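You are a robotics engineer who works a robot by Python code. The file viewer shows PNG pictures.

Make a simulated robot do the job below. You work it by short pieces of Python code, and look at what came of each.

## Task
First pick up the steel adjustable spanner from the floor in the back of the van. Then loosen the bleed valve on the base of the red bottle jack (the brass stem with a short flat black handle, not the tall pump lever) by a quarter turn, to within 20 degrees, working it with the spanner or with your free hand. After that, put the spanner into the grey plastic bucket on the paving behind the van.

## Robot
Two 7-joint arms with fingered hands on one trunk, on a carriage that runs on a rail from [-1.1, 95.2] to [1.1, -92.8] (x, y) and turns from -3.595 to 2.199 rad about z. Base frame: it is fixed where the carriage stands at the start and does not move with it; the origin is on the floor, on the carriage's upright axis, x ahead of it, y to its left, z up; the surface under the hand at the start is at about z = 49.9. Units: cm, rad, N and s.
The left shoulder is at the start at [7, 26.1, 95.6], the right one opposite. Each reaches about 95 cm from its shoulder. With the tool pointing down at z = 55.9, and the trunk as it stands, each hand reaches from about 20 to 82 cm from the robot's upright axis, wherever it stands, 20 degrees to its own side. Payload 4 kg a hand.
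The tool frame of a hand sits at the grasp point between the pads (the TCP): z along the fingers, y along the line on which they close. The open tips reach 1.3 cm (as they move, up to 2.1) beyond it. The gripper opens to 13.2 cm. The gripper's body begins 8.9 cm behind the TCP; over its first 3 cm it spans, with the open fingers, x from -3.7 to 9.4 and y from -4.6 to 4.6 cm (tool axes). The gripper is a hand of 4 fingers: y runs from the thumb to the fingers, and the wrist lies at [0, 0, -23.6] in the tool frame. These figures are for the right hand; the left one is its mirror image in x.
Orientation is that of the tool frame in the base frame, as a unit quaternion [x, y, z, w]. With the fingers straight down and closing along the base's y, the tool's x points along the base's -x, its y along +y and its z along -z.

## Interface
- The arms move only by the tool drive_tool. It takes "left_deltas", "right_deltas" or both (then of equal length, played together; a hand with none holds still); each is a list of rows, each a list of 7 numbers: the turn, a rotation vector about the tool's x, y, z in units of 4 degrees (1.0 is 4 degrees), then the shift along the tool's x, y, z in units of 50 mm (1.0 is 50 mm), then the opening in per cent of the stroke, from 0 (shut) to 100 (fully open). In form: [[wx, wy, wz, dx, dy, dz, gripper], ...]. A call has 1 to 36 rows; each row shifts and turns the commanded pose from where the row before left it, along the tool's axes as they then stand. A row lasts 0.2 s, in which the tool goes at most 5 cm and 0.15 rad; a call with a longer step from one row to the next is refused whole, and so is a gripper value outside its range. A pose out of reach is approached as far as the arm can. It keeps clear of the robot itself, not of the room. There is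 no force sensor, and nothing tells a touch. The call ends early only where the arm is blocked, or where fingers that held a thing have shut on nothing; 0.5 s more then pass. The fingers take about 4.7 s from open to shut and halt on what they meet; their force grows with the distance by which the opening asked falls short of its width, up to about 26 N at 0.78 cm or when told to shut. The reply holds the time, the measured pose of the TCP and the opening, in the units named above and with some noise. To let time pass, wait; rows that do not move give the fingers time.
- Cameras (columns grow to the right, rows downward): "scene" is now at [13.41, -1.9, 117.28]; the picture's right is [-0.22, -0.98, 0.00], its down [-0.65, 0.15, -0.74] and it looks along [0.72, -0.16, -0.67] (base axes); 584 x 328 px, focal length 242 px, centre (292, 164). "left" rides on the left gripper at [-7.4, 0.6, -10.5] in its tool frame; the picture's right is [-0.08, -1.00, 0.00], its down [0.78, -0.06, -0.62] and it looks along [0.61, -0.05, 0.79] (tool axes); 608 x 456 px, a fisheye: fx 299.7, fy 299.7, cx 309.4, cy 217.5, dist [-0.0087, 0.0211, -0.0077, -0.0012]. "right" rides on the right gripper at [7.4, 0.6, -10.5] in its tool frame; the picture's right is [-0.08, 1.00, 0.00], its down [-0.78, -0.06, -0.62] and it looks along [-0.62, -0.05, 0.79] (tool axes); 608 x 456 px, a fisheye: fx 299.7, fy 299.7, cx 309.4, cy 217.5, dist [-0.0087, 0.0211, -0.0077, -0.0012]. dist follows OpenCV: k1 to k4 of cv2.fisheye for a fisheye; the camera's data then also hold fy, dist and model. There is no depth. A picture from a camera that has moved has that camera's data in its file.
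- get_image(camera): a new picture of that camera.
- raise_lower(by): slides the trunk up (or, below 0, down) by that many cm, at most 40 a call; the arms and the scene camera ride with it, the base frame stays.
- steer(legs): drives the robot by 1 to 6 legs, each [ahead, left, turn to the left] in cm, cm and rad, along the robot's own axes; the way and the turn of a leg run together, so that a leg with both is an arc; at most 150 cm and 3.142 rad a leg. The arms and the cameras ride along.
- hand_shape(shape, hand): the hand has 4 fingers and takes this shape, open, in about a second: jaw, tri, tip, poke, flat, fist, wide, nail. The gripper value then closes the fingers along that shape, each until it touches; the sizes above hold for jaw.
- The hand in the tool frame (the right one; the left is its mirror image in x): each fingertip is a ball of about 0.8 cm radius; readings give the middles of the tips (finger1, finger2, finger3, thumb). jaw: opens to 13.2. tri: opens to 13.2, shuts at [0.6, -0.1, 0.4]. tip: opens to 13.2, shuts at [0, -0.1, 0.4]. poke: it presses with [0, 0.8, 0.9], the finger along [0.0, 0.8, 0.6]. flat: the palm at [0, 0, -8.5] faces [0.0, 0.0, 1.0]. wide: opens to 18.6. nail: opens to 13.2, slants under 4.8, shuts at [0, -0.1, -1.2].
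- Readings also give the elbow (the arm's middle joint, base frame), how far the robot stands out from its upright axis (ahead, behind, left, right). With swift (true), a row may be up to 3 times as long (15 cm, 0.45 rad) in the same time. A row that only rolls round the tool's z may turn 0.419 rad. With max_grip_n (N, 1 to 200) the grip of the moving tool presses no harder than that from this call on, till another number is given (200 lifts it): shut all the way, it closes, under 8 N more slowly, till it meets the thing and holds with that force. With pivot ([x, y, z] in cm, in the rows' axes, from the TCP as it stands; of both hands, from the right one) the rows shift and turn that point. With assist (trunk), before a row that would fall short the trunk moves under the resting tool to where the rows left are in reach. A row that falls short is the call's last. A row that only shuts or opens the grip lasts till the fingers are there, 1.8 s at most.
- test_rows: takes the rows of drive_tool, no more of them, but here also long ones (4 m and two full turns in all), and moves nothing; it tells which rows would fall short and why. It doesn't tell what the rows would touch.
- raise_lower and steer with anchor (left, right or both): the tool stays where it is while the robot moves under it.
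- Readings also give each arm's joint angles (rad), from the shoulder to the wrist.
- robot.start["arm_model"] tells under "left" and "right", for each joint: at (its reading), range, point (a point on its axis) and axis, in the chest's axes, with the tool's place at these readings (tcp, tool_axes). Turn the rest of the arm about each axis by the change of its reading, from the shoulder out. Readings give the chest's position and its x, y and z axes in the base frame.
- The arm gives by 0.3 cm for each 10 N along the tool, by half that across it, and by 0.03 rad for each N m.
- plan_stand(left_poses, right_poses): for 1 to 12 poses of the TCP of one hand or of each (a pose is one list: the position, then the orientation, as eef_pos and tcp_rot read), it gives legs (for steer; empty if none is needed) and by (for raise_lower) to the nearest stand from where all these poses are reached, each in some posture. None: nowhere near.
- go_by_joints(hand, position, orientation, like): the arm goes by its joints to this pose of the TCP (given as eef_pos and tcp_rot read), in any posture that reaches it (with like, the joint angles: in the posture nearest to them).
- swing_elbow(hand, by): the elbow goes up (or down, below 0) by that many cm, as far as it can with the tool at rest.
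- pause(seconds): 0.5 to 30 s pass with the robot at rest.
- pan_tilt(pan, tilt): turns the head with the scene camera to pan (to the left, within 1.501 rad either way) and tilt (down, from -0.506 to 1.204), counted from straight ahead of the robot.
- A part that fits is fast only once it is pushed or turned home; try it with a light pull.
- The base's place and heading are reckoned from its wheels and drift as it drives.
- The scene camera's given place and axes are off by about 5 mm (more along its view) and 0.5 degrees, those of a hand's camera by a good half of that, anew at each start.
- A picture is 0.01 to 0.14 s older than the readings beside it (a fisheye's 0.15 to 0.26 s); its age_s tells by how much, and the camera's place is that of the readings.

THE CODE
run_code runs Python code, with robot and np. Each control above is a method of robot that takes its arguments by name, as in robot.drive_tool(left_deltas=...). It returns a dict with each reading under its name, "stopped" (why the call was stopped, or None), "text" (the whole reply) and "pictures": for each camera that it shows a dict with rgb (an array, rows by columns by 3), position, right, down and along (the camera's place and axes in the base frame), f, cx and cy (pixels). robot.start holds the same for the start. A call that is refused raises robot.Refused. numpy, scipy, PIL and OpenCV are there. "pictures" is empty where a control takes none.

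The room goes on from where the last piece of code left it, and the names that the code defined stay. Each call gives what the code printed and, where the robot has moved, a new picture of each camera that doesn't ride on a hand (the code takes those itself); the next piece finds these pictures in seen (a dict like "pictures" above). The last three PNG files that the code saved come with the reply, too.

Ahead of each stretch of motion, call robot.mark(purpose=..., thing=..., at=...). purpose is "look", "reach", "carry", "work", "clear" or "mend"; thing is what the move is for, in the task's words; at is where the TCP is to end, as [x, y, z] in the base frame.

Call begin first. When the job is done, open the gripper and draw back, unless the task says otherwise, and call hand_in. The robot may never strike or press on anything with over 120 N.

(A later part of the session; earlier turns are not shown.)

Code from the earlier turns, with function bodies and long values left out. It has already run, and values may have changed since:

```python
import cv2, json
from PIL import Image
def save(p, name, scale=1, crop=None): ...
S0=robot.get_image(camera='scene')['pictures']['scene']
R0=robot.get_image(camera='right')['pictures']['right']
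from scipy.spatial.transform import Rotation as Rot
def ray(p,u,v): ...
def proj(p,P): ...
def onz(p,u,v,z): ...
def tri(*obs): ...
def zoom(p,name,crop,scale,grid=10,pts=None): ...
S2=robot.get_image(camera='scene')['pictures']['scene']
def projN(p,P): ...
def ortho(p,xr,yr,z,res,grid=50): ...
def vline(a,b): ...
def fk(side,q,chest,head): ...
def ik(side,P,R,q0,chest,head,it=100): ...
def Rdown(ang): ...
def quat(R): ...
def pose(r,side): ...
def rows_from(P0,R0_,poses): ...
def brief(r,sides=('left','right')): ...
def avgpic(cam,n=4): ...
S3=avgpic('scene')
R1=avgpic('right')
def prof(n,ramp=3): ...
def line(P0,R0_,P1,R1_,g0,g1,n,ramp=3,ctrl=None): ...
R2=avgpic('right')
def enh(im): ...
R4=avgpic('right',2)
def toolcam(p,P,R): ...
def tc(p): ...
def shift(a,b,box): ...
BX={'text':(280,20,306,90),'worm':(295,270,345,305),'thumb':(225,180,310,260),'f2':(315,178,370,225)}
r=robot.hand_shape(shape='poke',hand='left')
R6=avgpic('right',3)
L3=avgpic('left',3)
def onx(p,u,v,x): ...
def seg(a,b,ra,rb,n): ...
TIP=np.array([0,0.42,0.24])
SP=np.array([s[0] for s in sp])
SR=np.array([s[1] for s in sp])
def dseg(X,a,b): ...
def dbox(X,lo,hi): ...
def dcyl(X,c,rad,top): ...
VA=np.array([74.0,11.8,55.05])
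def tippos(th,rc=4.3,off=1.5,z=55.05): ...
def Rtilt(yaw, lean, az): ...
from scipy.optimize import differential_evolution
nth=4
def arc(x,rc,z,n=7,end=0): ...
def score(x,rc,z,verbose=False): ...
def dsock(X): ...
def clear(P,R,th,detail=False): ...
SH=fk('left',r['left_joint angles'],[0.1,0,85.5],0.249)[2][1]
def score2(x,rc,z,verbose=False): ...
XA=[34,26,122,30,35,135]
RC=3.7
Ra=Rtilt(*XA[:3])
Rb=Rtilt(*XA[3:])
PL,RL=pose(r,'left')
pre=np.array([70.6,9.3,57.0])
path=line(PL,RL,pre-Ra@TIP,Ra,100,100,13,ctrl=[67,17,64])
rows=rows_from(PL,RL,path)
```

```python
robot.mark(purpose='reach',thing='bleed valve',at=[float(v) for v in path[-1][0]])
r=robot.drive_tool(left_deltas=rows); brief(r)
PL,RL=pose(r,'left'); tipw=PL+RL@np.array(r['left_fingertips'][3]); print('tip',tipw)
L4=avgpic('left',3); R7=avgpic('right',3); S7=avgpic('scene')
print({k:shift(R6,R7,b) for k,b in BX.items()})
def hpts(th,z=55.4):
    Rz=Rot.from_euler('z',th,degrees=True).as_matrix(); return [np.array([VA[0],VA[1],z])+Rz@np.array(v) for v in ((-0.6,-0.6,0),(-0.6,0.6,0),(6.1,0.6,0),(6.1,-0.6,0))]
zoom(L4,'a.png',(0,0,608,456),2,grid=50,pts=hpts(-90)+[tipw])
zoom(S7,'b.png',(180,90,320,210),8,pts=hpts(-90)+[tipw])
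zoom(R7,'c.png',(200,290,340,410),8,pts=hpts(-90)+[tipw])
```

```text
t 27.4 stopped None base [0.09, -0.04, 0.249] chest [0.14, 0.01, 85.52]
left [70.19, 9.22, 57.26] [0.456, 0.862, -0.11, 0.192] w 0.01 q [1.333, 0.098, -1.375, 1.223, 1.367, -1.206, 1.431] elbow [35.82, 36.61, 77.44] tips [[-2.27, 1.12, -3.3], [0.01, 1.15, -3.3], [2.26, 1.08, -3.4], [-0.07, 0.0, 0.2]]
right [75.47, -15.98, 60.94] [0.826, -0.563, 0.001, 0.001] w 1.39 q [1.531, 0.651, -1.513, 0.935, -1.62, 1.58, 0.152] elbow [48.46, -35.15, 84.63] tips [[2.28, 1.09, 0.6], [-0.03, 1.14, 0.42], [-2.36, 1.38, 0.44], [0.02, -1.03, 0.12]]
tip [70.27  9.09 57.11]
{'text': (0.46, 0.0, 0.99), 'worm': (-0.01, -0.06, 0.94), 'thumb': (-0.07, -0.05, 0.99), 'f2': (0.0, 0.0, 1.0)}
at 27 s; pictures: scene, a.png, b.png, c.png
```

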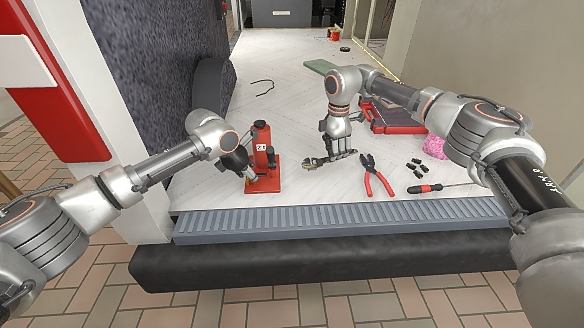

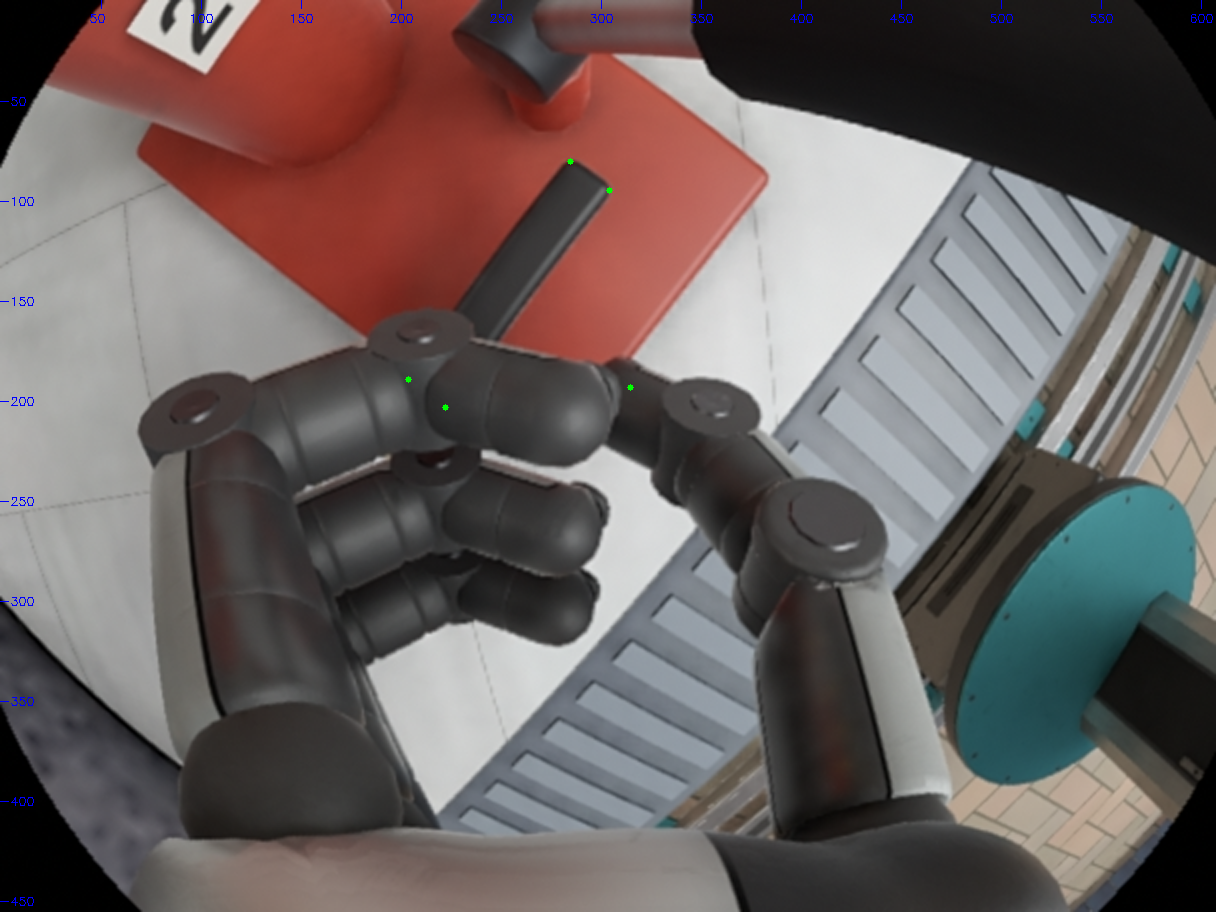

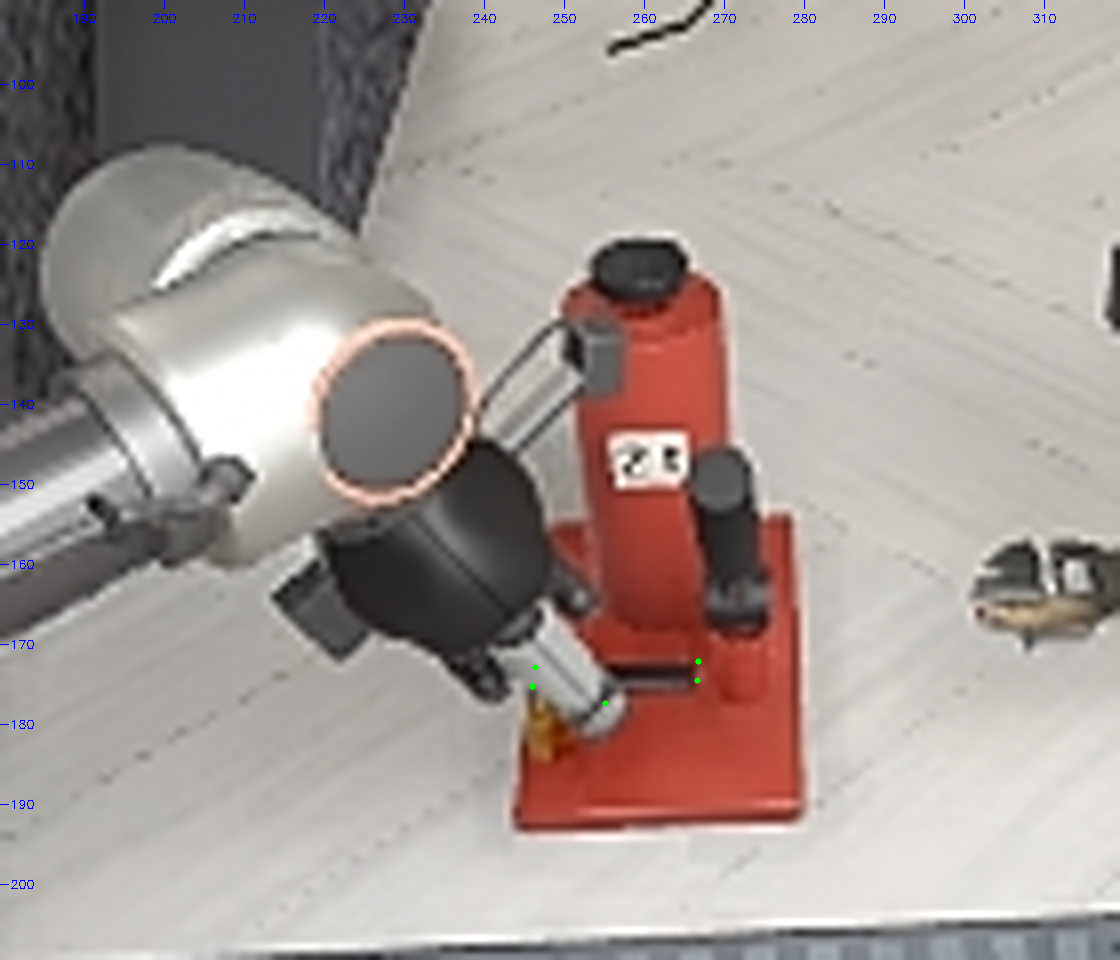

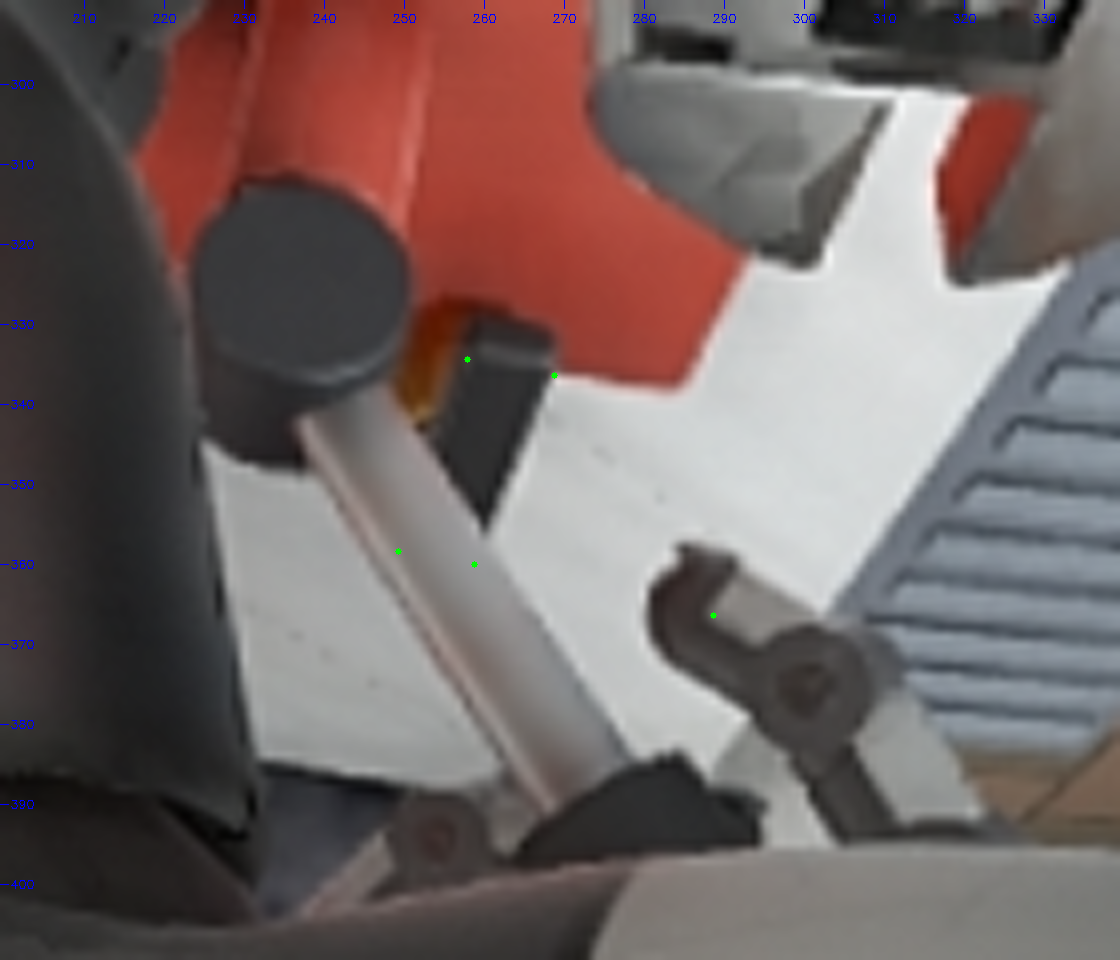

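```python
TIP=np.array([0,0.05,0.2]); ZT=55.0
rvab=Rot.from_matrix(Rb@Ra.T).as_rotvec()
def vpose(th,off=1.5,z=ZT,rc=RC):
    R=Rot.from_rotvec(rvab*np.clip((th+90)/90,0,1)).as_matrix()@Ra; return (tippos(th,rc,off,z)-R@TIP,R,100)
path=[(np.array(p)-Ra@TIP,Ra,100) for p in ((70.45,8.85,56.5),(70.85,8.5,55.65),(71.5,8.2,55.1),(72.1,8.1,ZT))]+[vpose(th) for th in (-88,-81,-73,-66,-60)]
rows=rows_from(PL,RL,path)
robot.mark(purpose='work',thing='bleed valve',at=[float(v) for v in vpose(0)[0]])
r=robot.drive_tool(left_deltas=rows); brief(r)
PL,RL=pose(r,'left'); tipw=PL+RL@np.array(r['left_fingertips'][3]); print('tip',tipw,'aim',tippos(-60,RC,1.5,ZT), 'tcp aim',path[-1][0])
L5=avgpic('left',3); R8=avgpic('right',3); S8=avgpic('scene')
print({k:shift(R7,R8,b) for k,b in BX.items()})
zoom(L5,'a.png',(0,0,608,456),2,grid=50,pts=hpts(-60)+[tipw])
zoom(S8,'b.png',(180,90,320,210),8,pts=hpts(-60)+[tipw])
zoom(R8,'c.png',(200,290,340,410),8,pts=hpts(-60)+[tipw])
```

```text
t 29.7 stopped None base [0.09, -0.04, 0.249] chest [0.12, 0.01, 85.52]
left [74.29, 7.87, 55.16] [0.468, 0.847, -0.105, 0.229] w 0.01 q [1.311, -0.021, -1.363, 0.981, 1.353, -1.1, 1.258] elbow [36.43, 31.98, 76.89] tips [[-2.27, 1.12, -3.3], [0.01, 1.15, -3.3], [2.26, 1.08, -3.4], [0.0, -0.11, 0.39]]
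right [75.46, -15.98, 60.94] [0.826, -0.563, 0.001, 0.001] w 1.39 q [1.531, 0.651, -1.513, 0.935, -1.62, 1.58, 0.152] elbow [48.46, -35.15, 84.63] tips [[2.28, 1.09, 0.6], [-0.03, 1.14, 0.42], [-2.36, 1.38, 0.44], [0.02, -1.03, 0.12]]
tip [74.31  7.66 54.82] aim [74.55  7.85 55.  ] tcp aim [74.45  7.89 55.17]
{'text': (0.53, -0.02, 0.99), 'worm': (0.02, -0.11, 0.99), 'thumb': (0.03, -0.01, 1.01), 'f2': (0.02, -0.04, 1.0)}
at 30 s; pictures: scene, a.png, b.png, c.png
```

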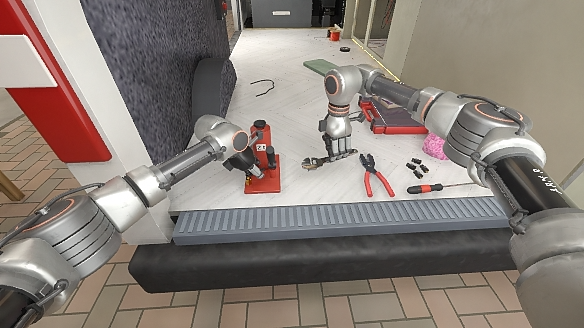

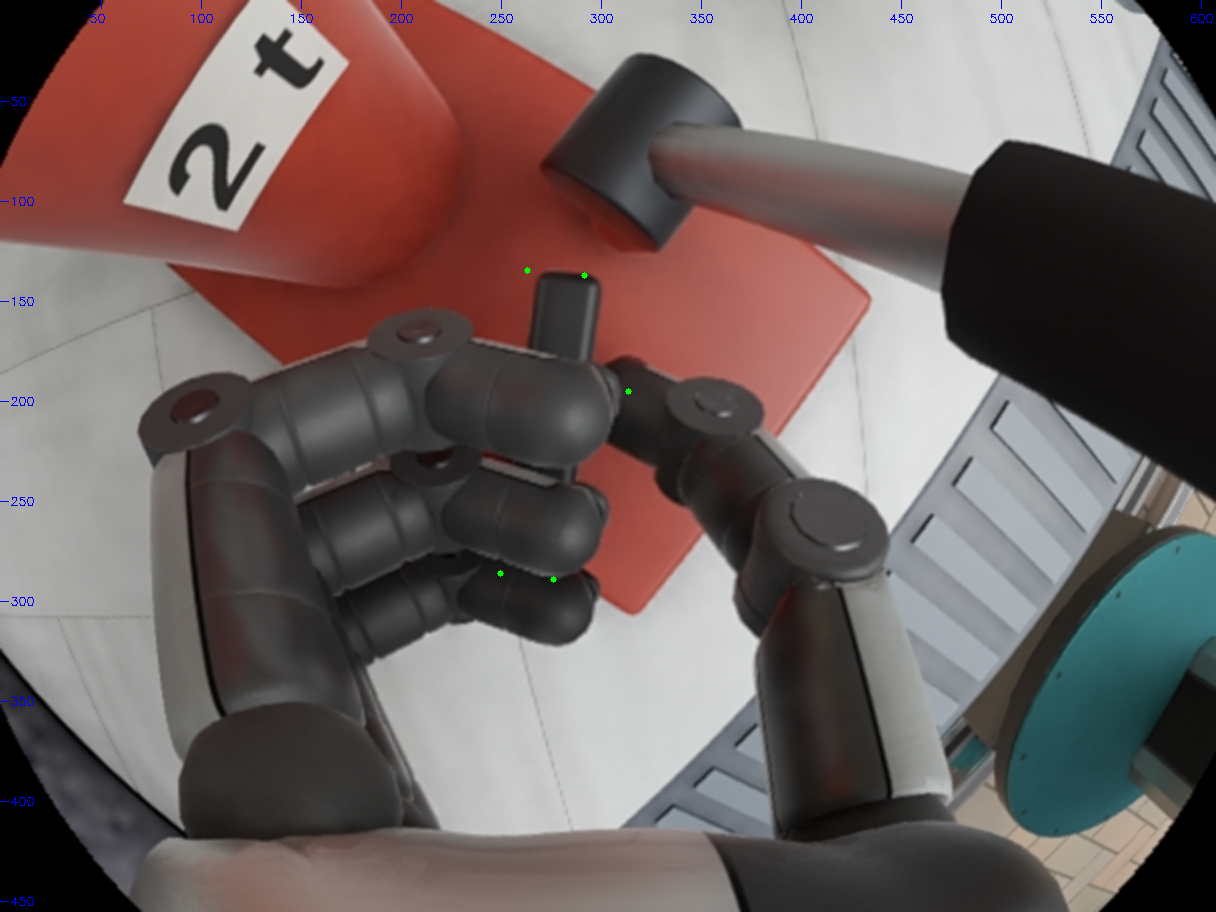

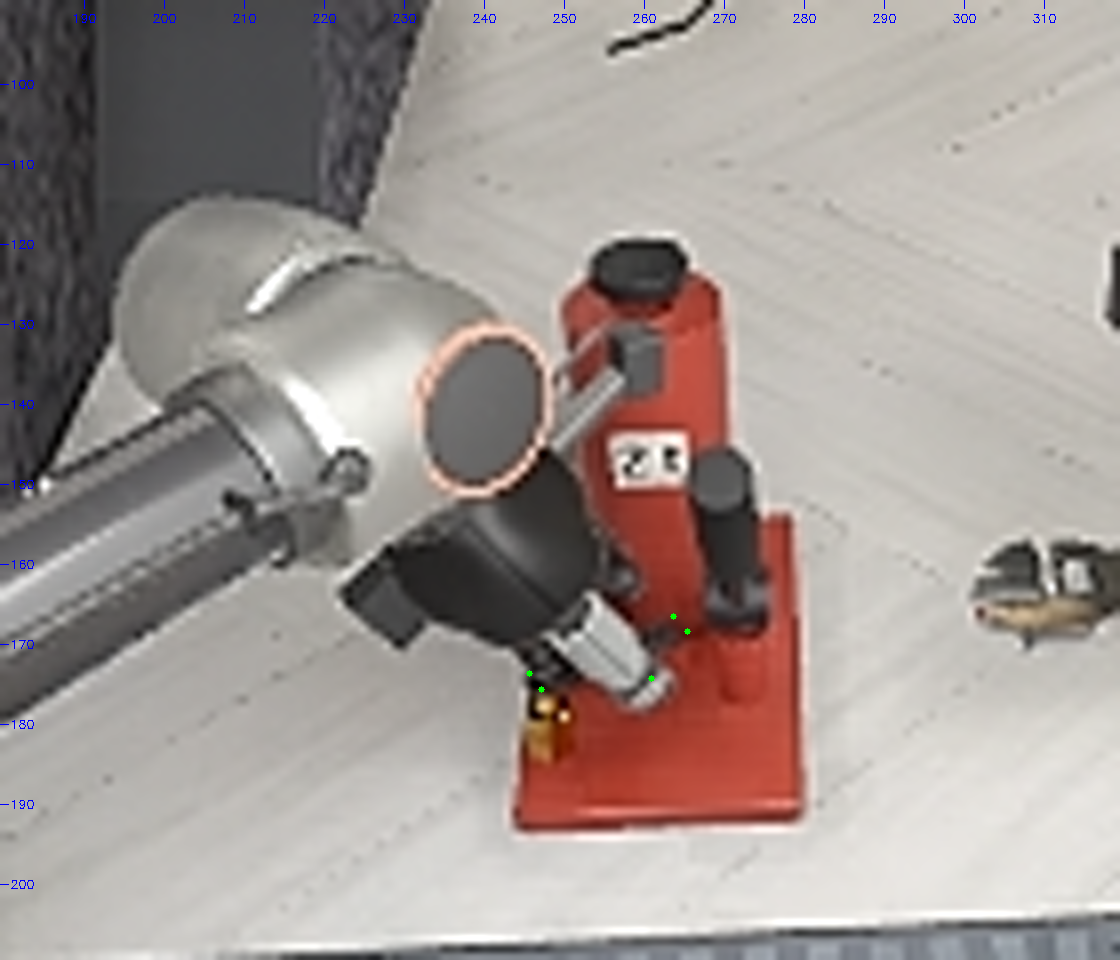

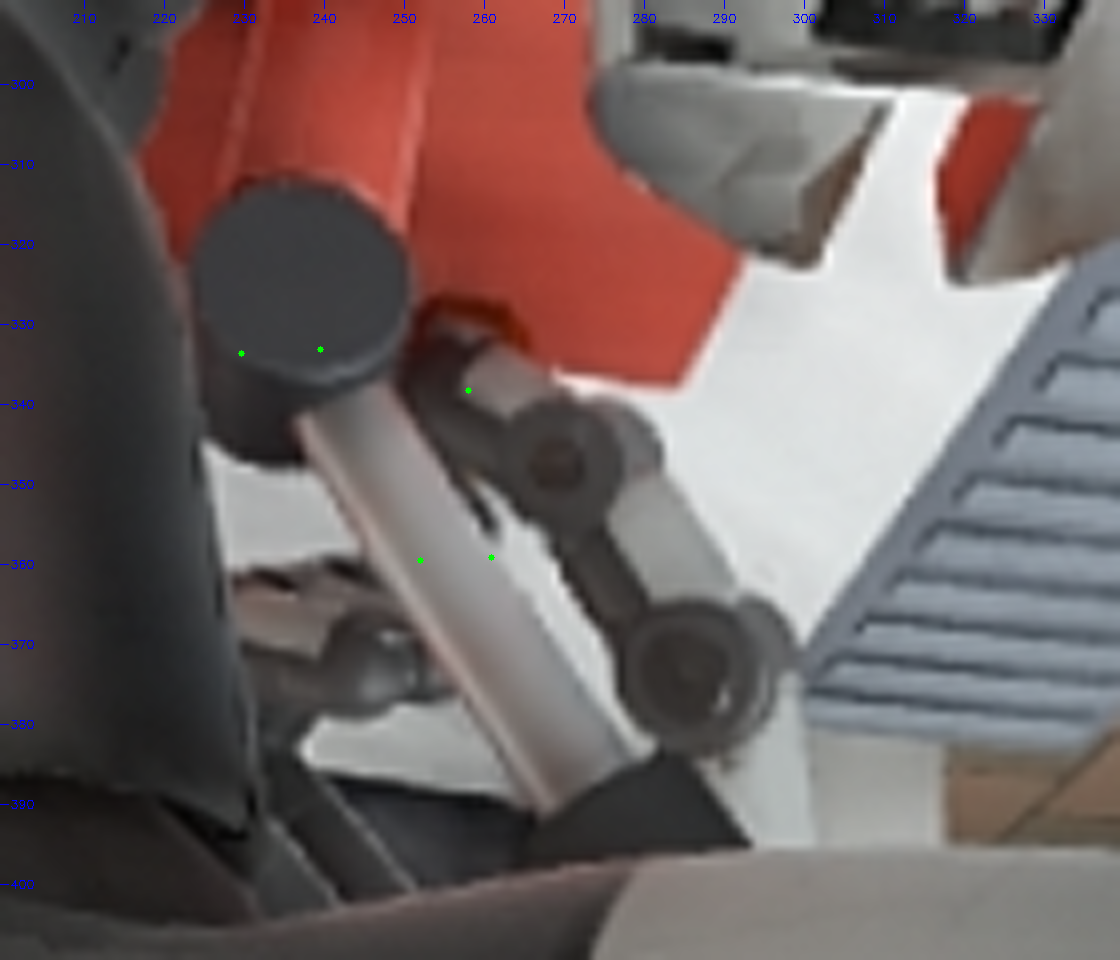

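```python
Pc,Rc,_=path[-1]
path=[vpose(-60+62*s,z=55.05) for s in prof(8,1)]
rows=rows_from(Pc,Rc,path)
robot.mark(purpose='work',thing='bleed valve',at=[float(v) for v in path[-1][0]])
r=robot.drive_tool(left_deltas=rows); brief(r)
PL,RL=pose(r,'left'); tipw=PL+RL@np.array(r['left_fingertips'][3]); print('tip',tipw,'tcp aim',path[-1][0])
L6=avgpic('left',3); R9=avgpic('right',3); S9=avgpic('scene')
print({k:shift(R8,R9,b) for k,b in BX.items()})
zoom(L6,'a.png',(0,0,608,456),2,grid=50,pts=hpts(0)+[tipw])
Image.fromarray(np.hstack([ortho(p,(68.,84.),(2.,16.),55.35,0.025,grid=2) for p in (L4,L6)])).save('b.png')
```

```text
t 31.8 stopped None base [0.09, -0.04, 0.249] chest [0.13, -0.01, 85.52]
left [77.51, 10.12, 55.09] [0.478, 0.824, -0.082, 0.292] w 0.01 q [1.288, 0.003, -1.344, 0.942, 1.304, -0.972, 1.152] elbow [36.3, 32.8, 75.82] tips [[-2.27, 1.12, -3.3], [0.01, 1.15, -3.3], [2.26, 1.08, -3.4], [0.0, 0.03, 0.4]]
right [75.46, -16.01, 60.94] [0.826, -0.563, 0.001, 0.001] w 1.39 q [1.531, 0.651, -1.511, 0.935, -1.62, 1.58, 0.152] elbow [48.46, -35.15, 84.63] tips [[2.28, 1.09, 0.6], [-0.03, 1.14, 0.42], [-2.36, 1.38, 0.44], [0.02, -1.03, 0.12]]
tip [77.7   9.97 54.77] tcp aim [77.63 10.48 55.21]
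{'text': (0.55, 0.0, 0.99), 'worm': (-0.06, 0.13, 0.97), 'thumb': (0.02, 0.03, 0.99), 'f2': (-0.04, 0.03, 1.0)}
at 32 s; pictures: scene, a.png, b.png
```

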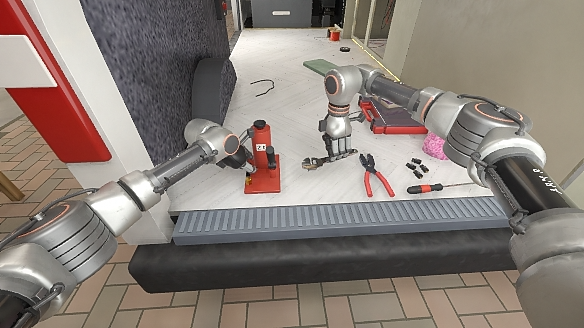

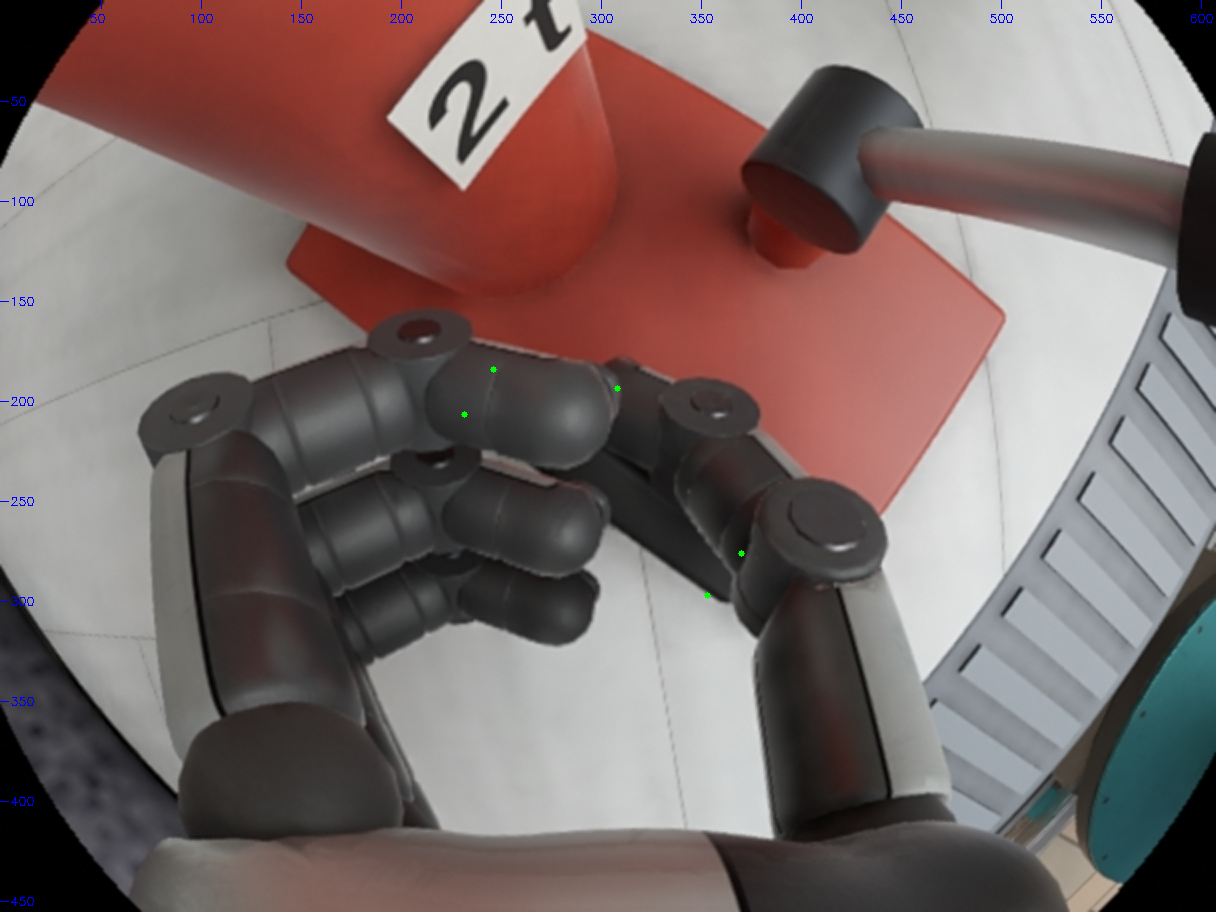

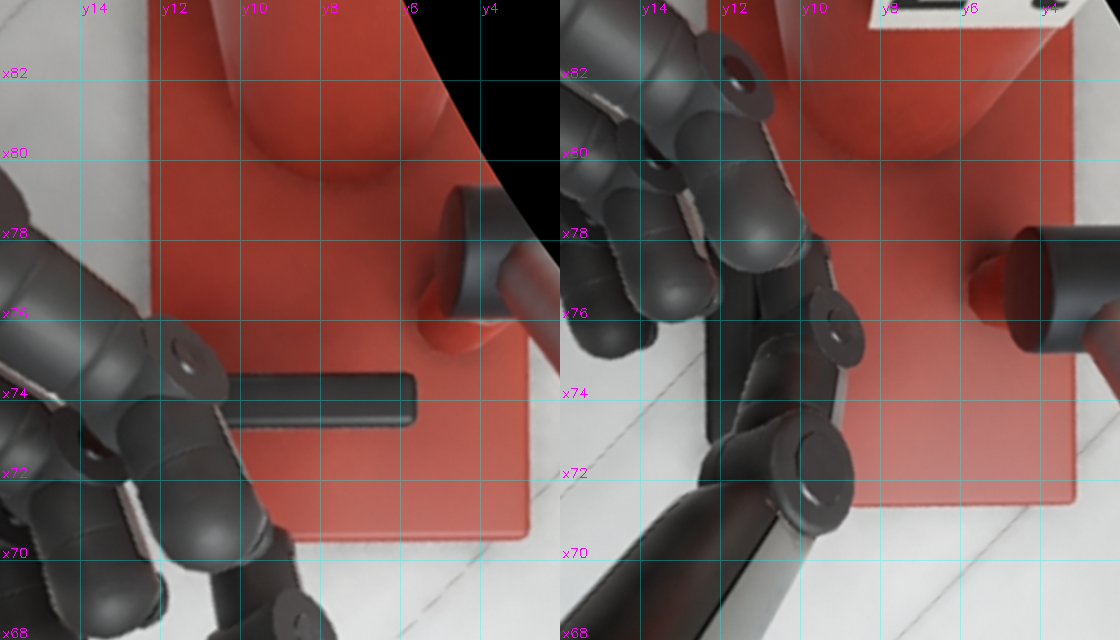

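```python
def crop(p,b,s=3,gam=0.7):
    x0,y0,x1,y1=b; return cv2.resize((255*(p['rgb'][y0:y1,x0:x1]/255.)**gam).astype(np.uint8),None,fx=s,fy=s,interpolation=cv2.INTER_CUBIC)
im=np.hstack([crop(p,(245,0,375,335)) for p in (R4,R6,R9)])
Image.fromarray(im).save('a.png')
B2={'hole':(268,0,300,16),'text':(282,20,304,90),'KL':(292,104,308,150),'RUN':(300,160,315,190),'worm':(300,276,340,300),'slot':(274,286,298,304),'jawL':(290,300,314,328),'jawR':(314,304,340,330),'f1':(312,128,365,180)}
for a,b,n in ((R4,R6,'4-6'),(R6,R7,'6-7'),(R7,R8,'7-8'),(R8,R9,'8-9'),(R6,R9,'6-9')): print(n,{k:shift(a,b,bb)[:2] for k,bb in B2.items()})
d=np.clip(128+4*(R9['rgb'].astype(int)-R6['rgb'].astype(int)),0,255).astype(np.uint8); save(d,'b.png',3,(200,0,450,340))
```

```text
4-6 {'hole': (1.46, 0.26), 'text': (0.42, -0.06), 'KL': (0.59, 0.0), 'RUN': (1.18, -0.08), 'worm': (-0.12, -0.08), 'slot': (-0.04, -0.17), 'jawL': (-1.32, 0.37), 'jawR': (-0.3, -0.88), 'f1': (0.56, -0.2)}
6-7 {'hole': (-0.55, -0.06), 'text': (-0.03, -0.02), 'KL': (-0.04, 0.02), 'RUN': (0.62, -0.04), 'worm': (0.0, 0.06), 'slot': (-0.34, 0.0), 'jawL': (-0.23, 0.06), 'jawR': (0.29, 0.47), 'f1': (0.04, 0.03)}
7-8 {'hole': (-0.17, -0.02), 'text': (-0.01, -0.02), 'KL': (-0.07, -0.0), 'RUN': (0.38, 0.12), 'worm': (0.03, -0.04), 'slot': (0.08, 0.02), 'jawL': (0.14, 0.01), 'jawR': (0.43, 0.56), 'f1': (-0.04, -0.02)}
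8-9 {'hole': (0.24, -0.08), 'text': (0.02, 0.0), 'KL': (0.03, -0.0), 'RUN': (0.53, -0.02), 'worm': (-0.08, 0.03), 'slot': (-0.02, 0.16), 'jawL': (0.23, 0.01), 'jawR': (0.5, 0.42), 'f1': (0.0, -0.01)}
6-9 {'hole': (-0.55, -0.0), 'text': (0.01, -0.04), 'KL': (-0.07, 0.02), 'RUN': (0.51, 0.06), 'worm': (-0.05, 0.02), 'slot': (-0.23, 0.16), 'jawL': (-0.04, 0.07), 'jawR': (0.2, 0.32), 'f1': (-0.0, -0.02)}
at 32 s; pictures: a.png, b.png
```

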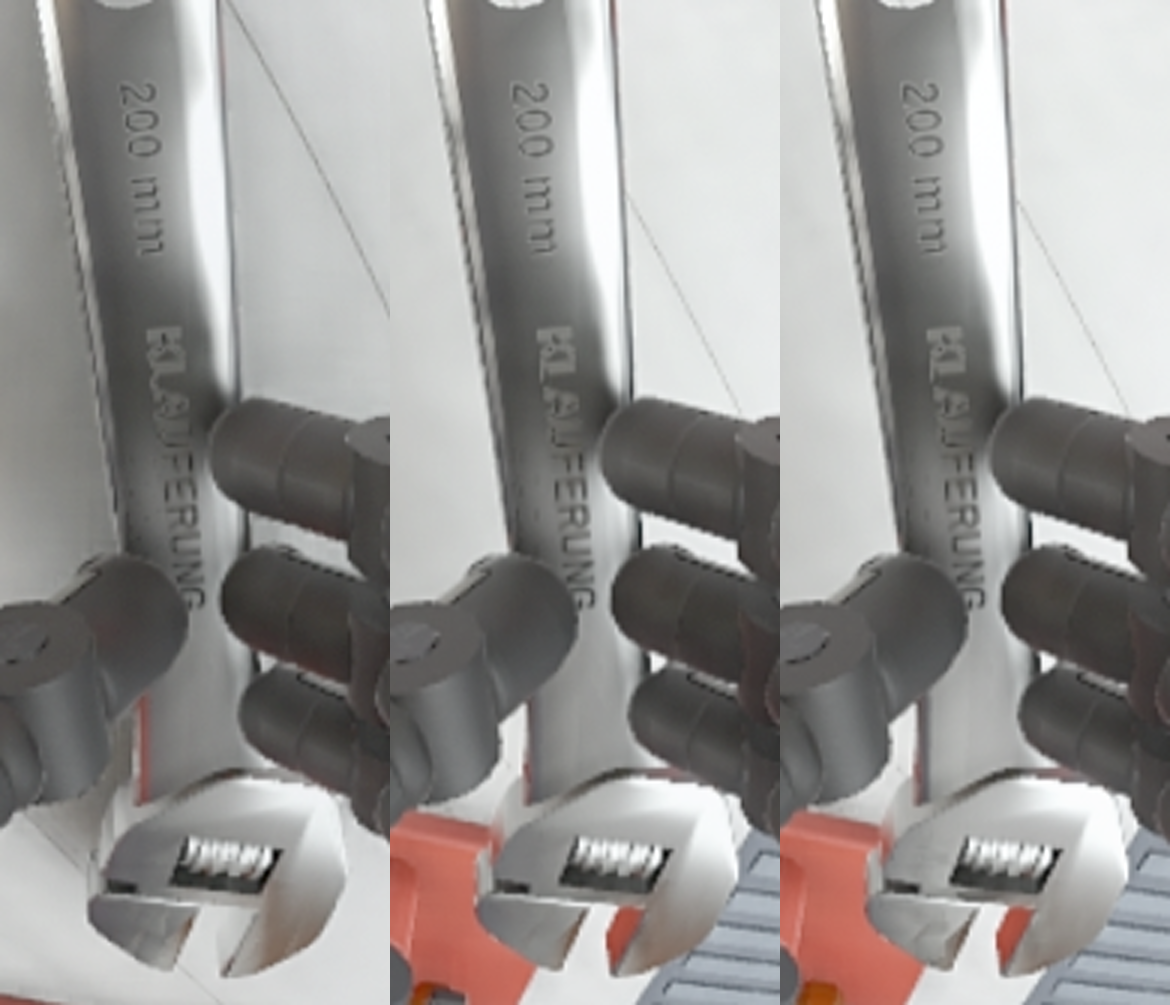

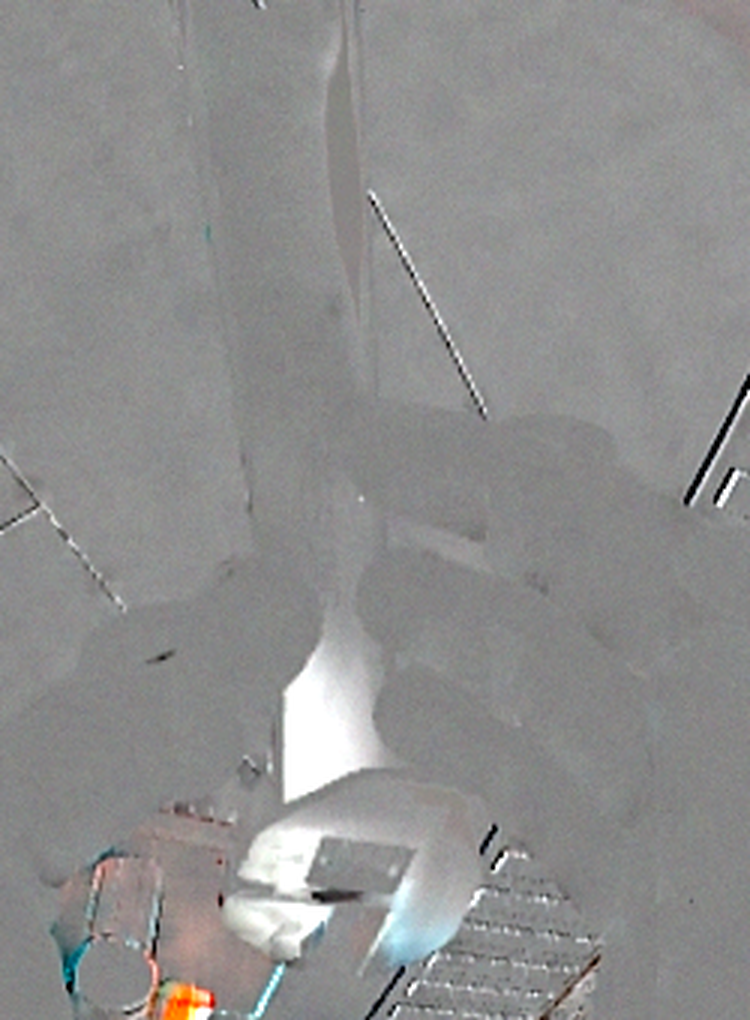

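```python
BX={'text':(282,20,304,90),'KL':(292,104,308,150),'worm':(300,276,340,300),'f1':(312,128,365,180)}
ims=[ortho(p,(-200.,150.),(-220.,220.),0.,0.6) for p in (L3,L4,R6,R2)]
Image.fromarray(np.vstack([np.hstack(ims[:2]),np.hstack(ims[2:])])).save('a.png')
zoom(L3,'b.png',(450,295,560,415),8)
from scipy.optimize import least_squares
rimS=[(434,173),(438,167.3),(446,164.8),(455,165.8),(465,169.8),(473,176),(476.5,183),(474.5,188)]
botS=[(426,198),(429,204),(435,209),(443,212),(450,212)]
def resid(x,obs):
    cx,cy,h,rt,rb=x; out=[]
    for p,rim,bot in obs:
        out+=[np.linalg.norm(onz(p,u,v,h)[:2]-(cx,cy))-rt for u,v in rim]+[np.linalg.norm(onz(p,u,v,0)[:2]-(cx,cy))-rb for u,v in bot]
    return out
o=least_squares(resid,[-78,-122,20,11,8],args=([(S2,rimS,botS)],)); print(o.x,np.round(o.fun,1))
```

```text
[ -75.4  -121.75   21.68   10.85    8.41] [ 0.4 -0.5 -0.   0.2  0.1 -0.1 -0.2 -0.1  0.  -0.2  0.   0.1  0. ]
at 32 s; pictures: a.png, b.png
```

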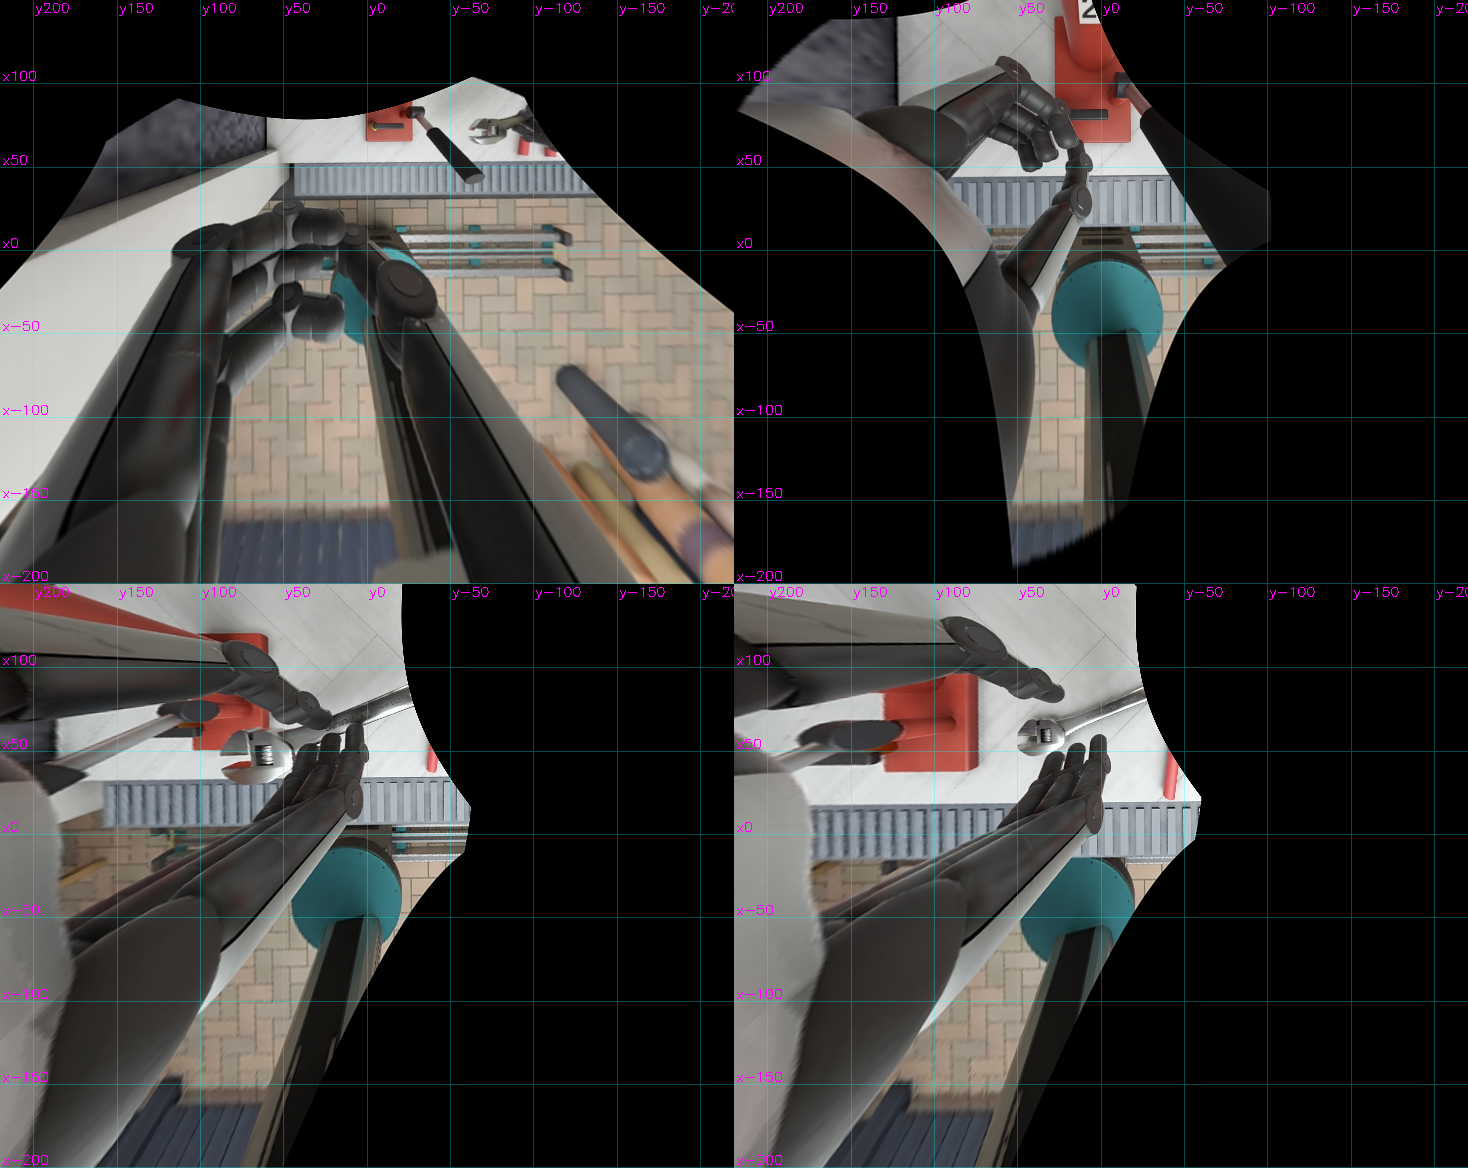

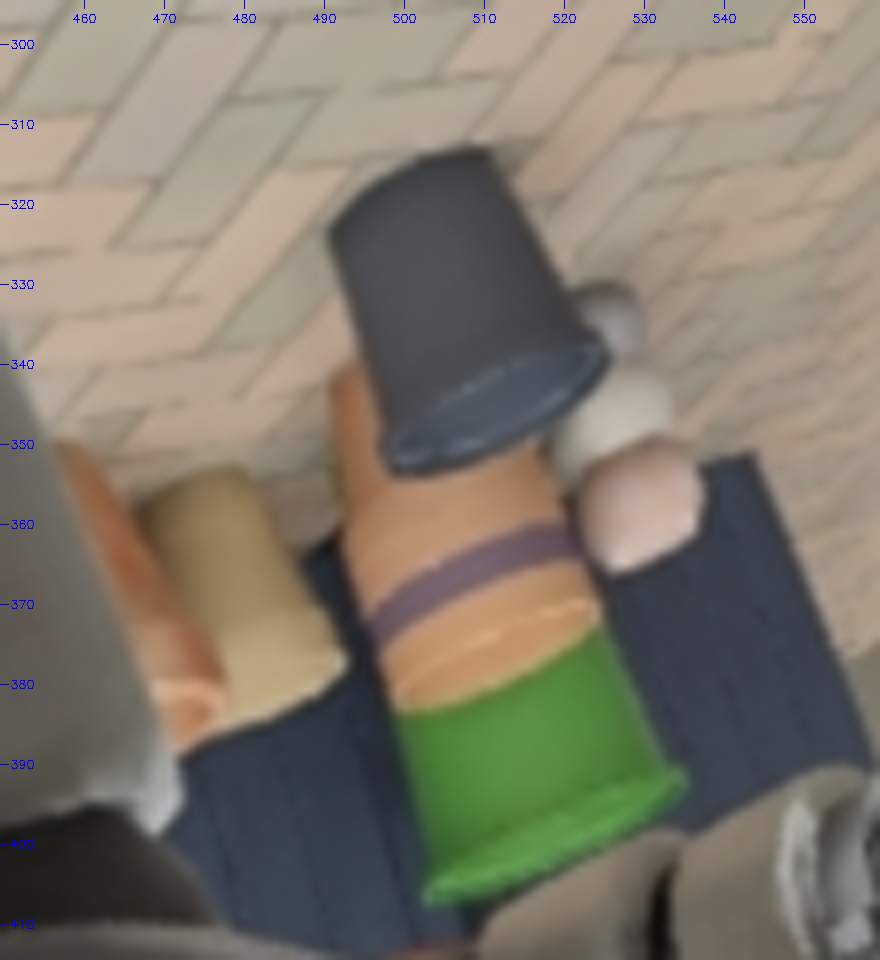

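```python
zoom(S0,'a.png',(430,0,584,260),4,grid=20)
zoom(S2,'b.png',(100,0,290,240),4,grid=20)
Image.fromarray(np.hstack([crop(R0,(0,0,120,200),4,1),crop(R1,(0,0,120,200),4,1),crop(S3,(464,60,584,260),4,1)])).save('c.png')
for nm,p,uvs in (('free',S2,[(229,10),(238,70),(248,133)]),('hinge',S2,[(126,0),(158,90)]),('hingeS0',S0,[(584,17),(558,63),(492,152),(470,182)])):
    print(nm,p['position'],[round(float(np.degrees(np.arctan2(*ray(p,*uv)[1][1::-1]))),1) for uv in uvs])
```

```text
free [  6.06  -8.71 117.58] [-70.6, -70.7, -71.0]
hinge [  6.06  -8.71 117.58] [-53.3, -53.1]
hingeS0 [ 13.41  -1.9  117.28] [-59.1, -59.8, -59.6, -59.5]
at 32 s; pictures: a.png, b.png, c.png
```

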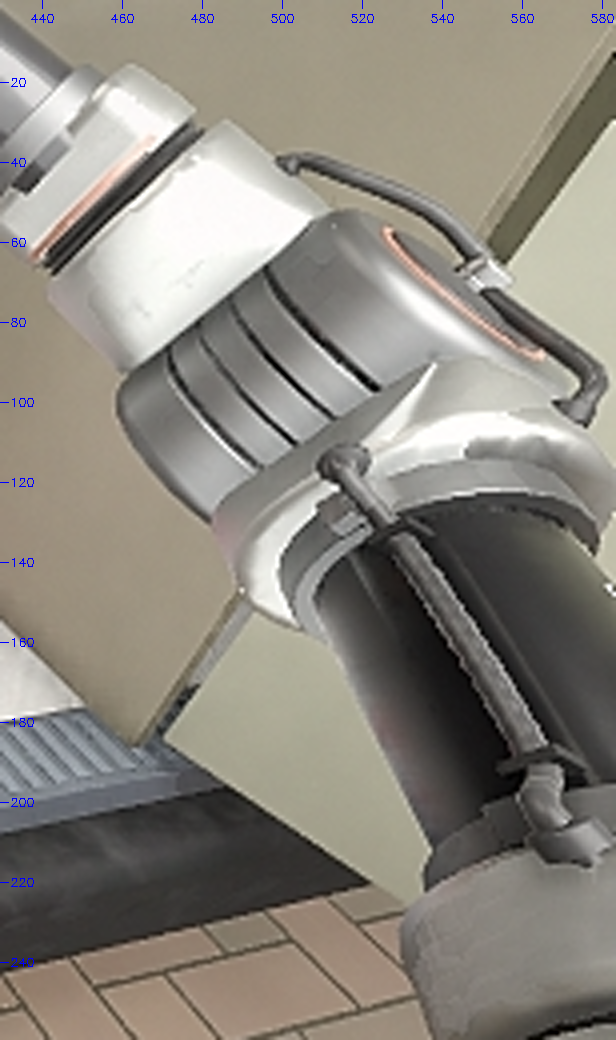

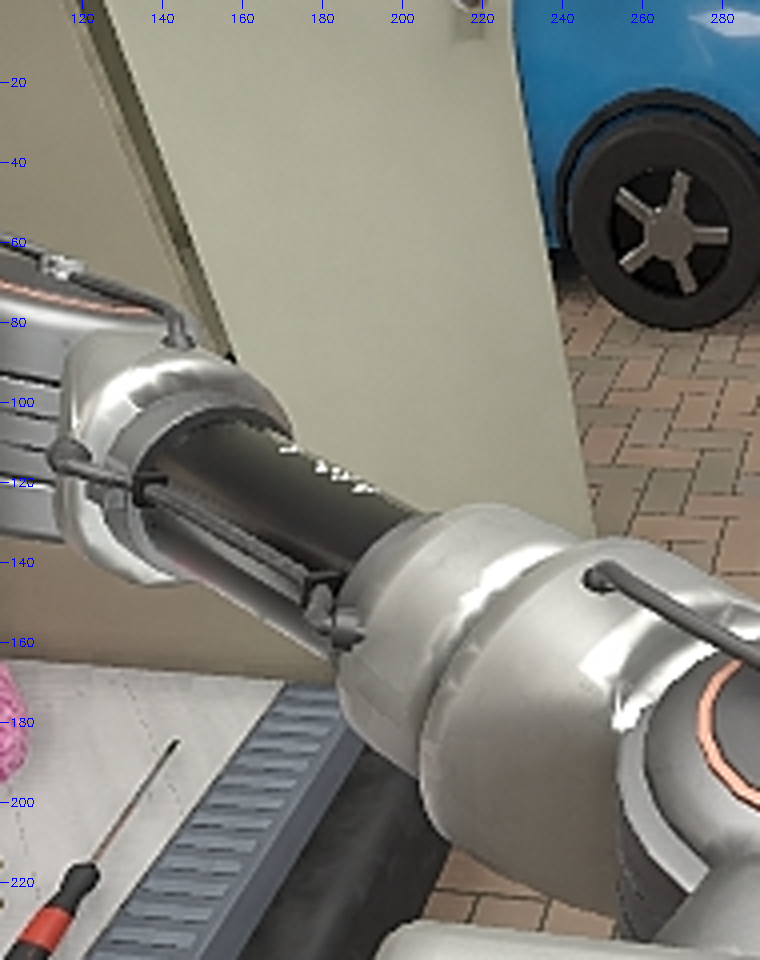

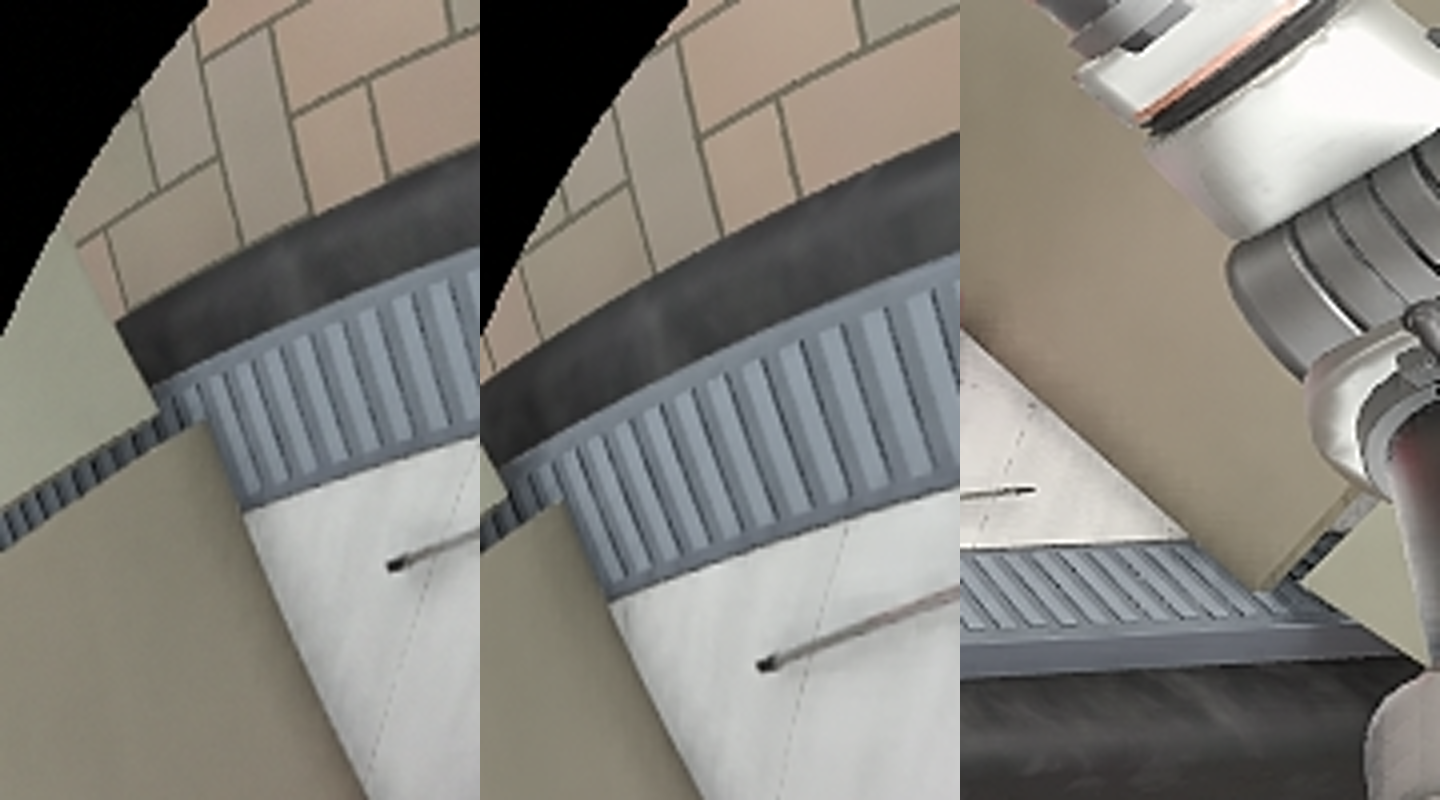

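```python
X,e=tri((S0,470,184),(R0,39.5,103),(S3,550,206)); print('door corner',X,e)
print([onz(S0,*uv,X[2]) for uv in ((470,184),(500,205),(533,227))]); print([onz(R0,*uv,X[2]) for uv in ((39.5,103),(29,80),(18,60))])
def Rbk(az,alpha): # tool x (horizontal part) at heading az, fingers tilted by alpha toward az
    a=np.radians(az);t=np.radians(alpha);h=np.array([np.cos(a),np.sin(a),0]);u=np.array([0,0,1.])
    x=h*np.cos(t)+u*np.sin(t);z=h*np.sin(t)-u*np.cos(t);return np.column_stack([x,np.cross(z,x),z])
print(robot.plan_stand(right_poses=[[-75.4,-121.8,15]+quat(Rbk(-159,38)),[-75.4,-121.8,36]+quat(Rbk(-159,38))])['text'])
```

```text
door corner [ 58.05 -79.06  52.63] [0.37, 0.31, 0.29]
[array([ 58.26, -78.71,  52.63]), array([ 47.8 , -81.28,  52.63]), array([ 38.41, -84.03,  52.63])]
[array([ 58.04, -79.53,  52.63]), array([ 52.23, -80.6 ,  52.63]), array([ 46.77, -82.5 ,  52.63])]
legs: [[-16.7, -69.99, 0.0], [0.0, 0.0, -1.047]]
by: -30.0
at 32 s; pictures: scene
```

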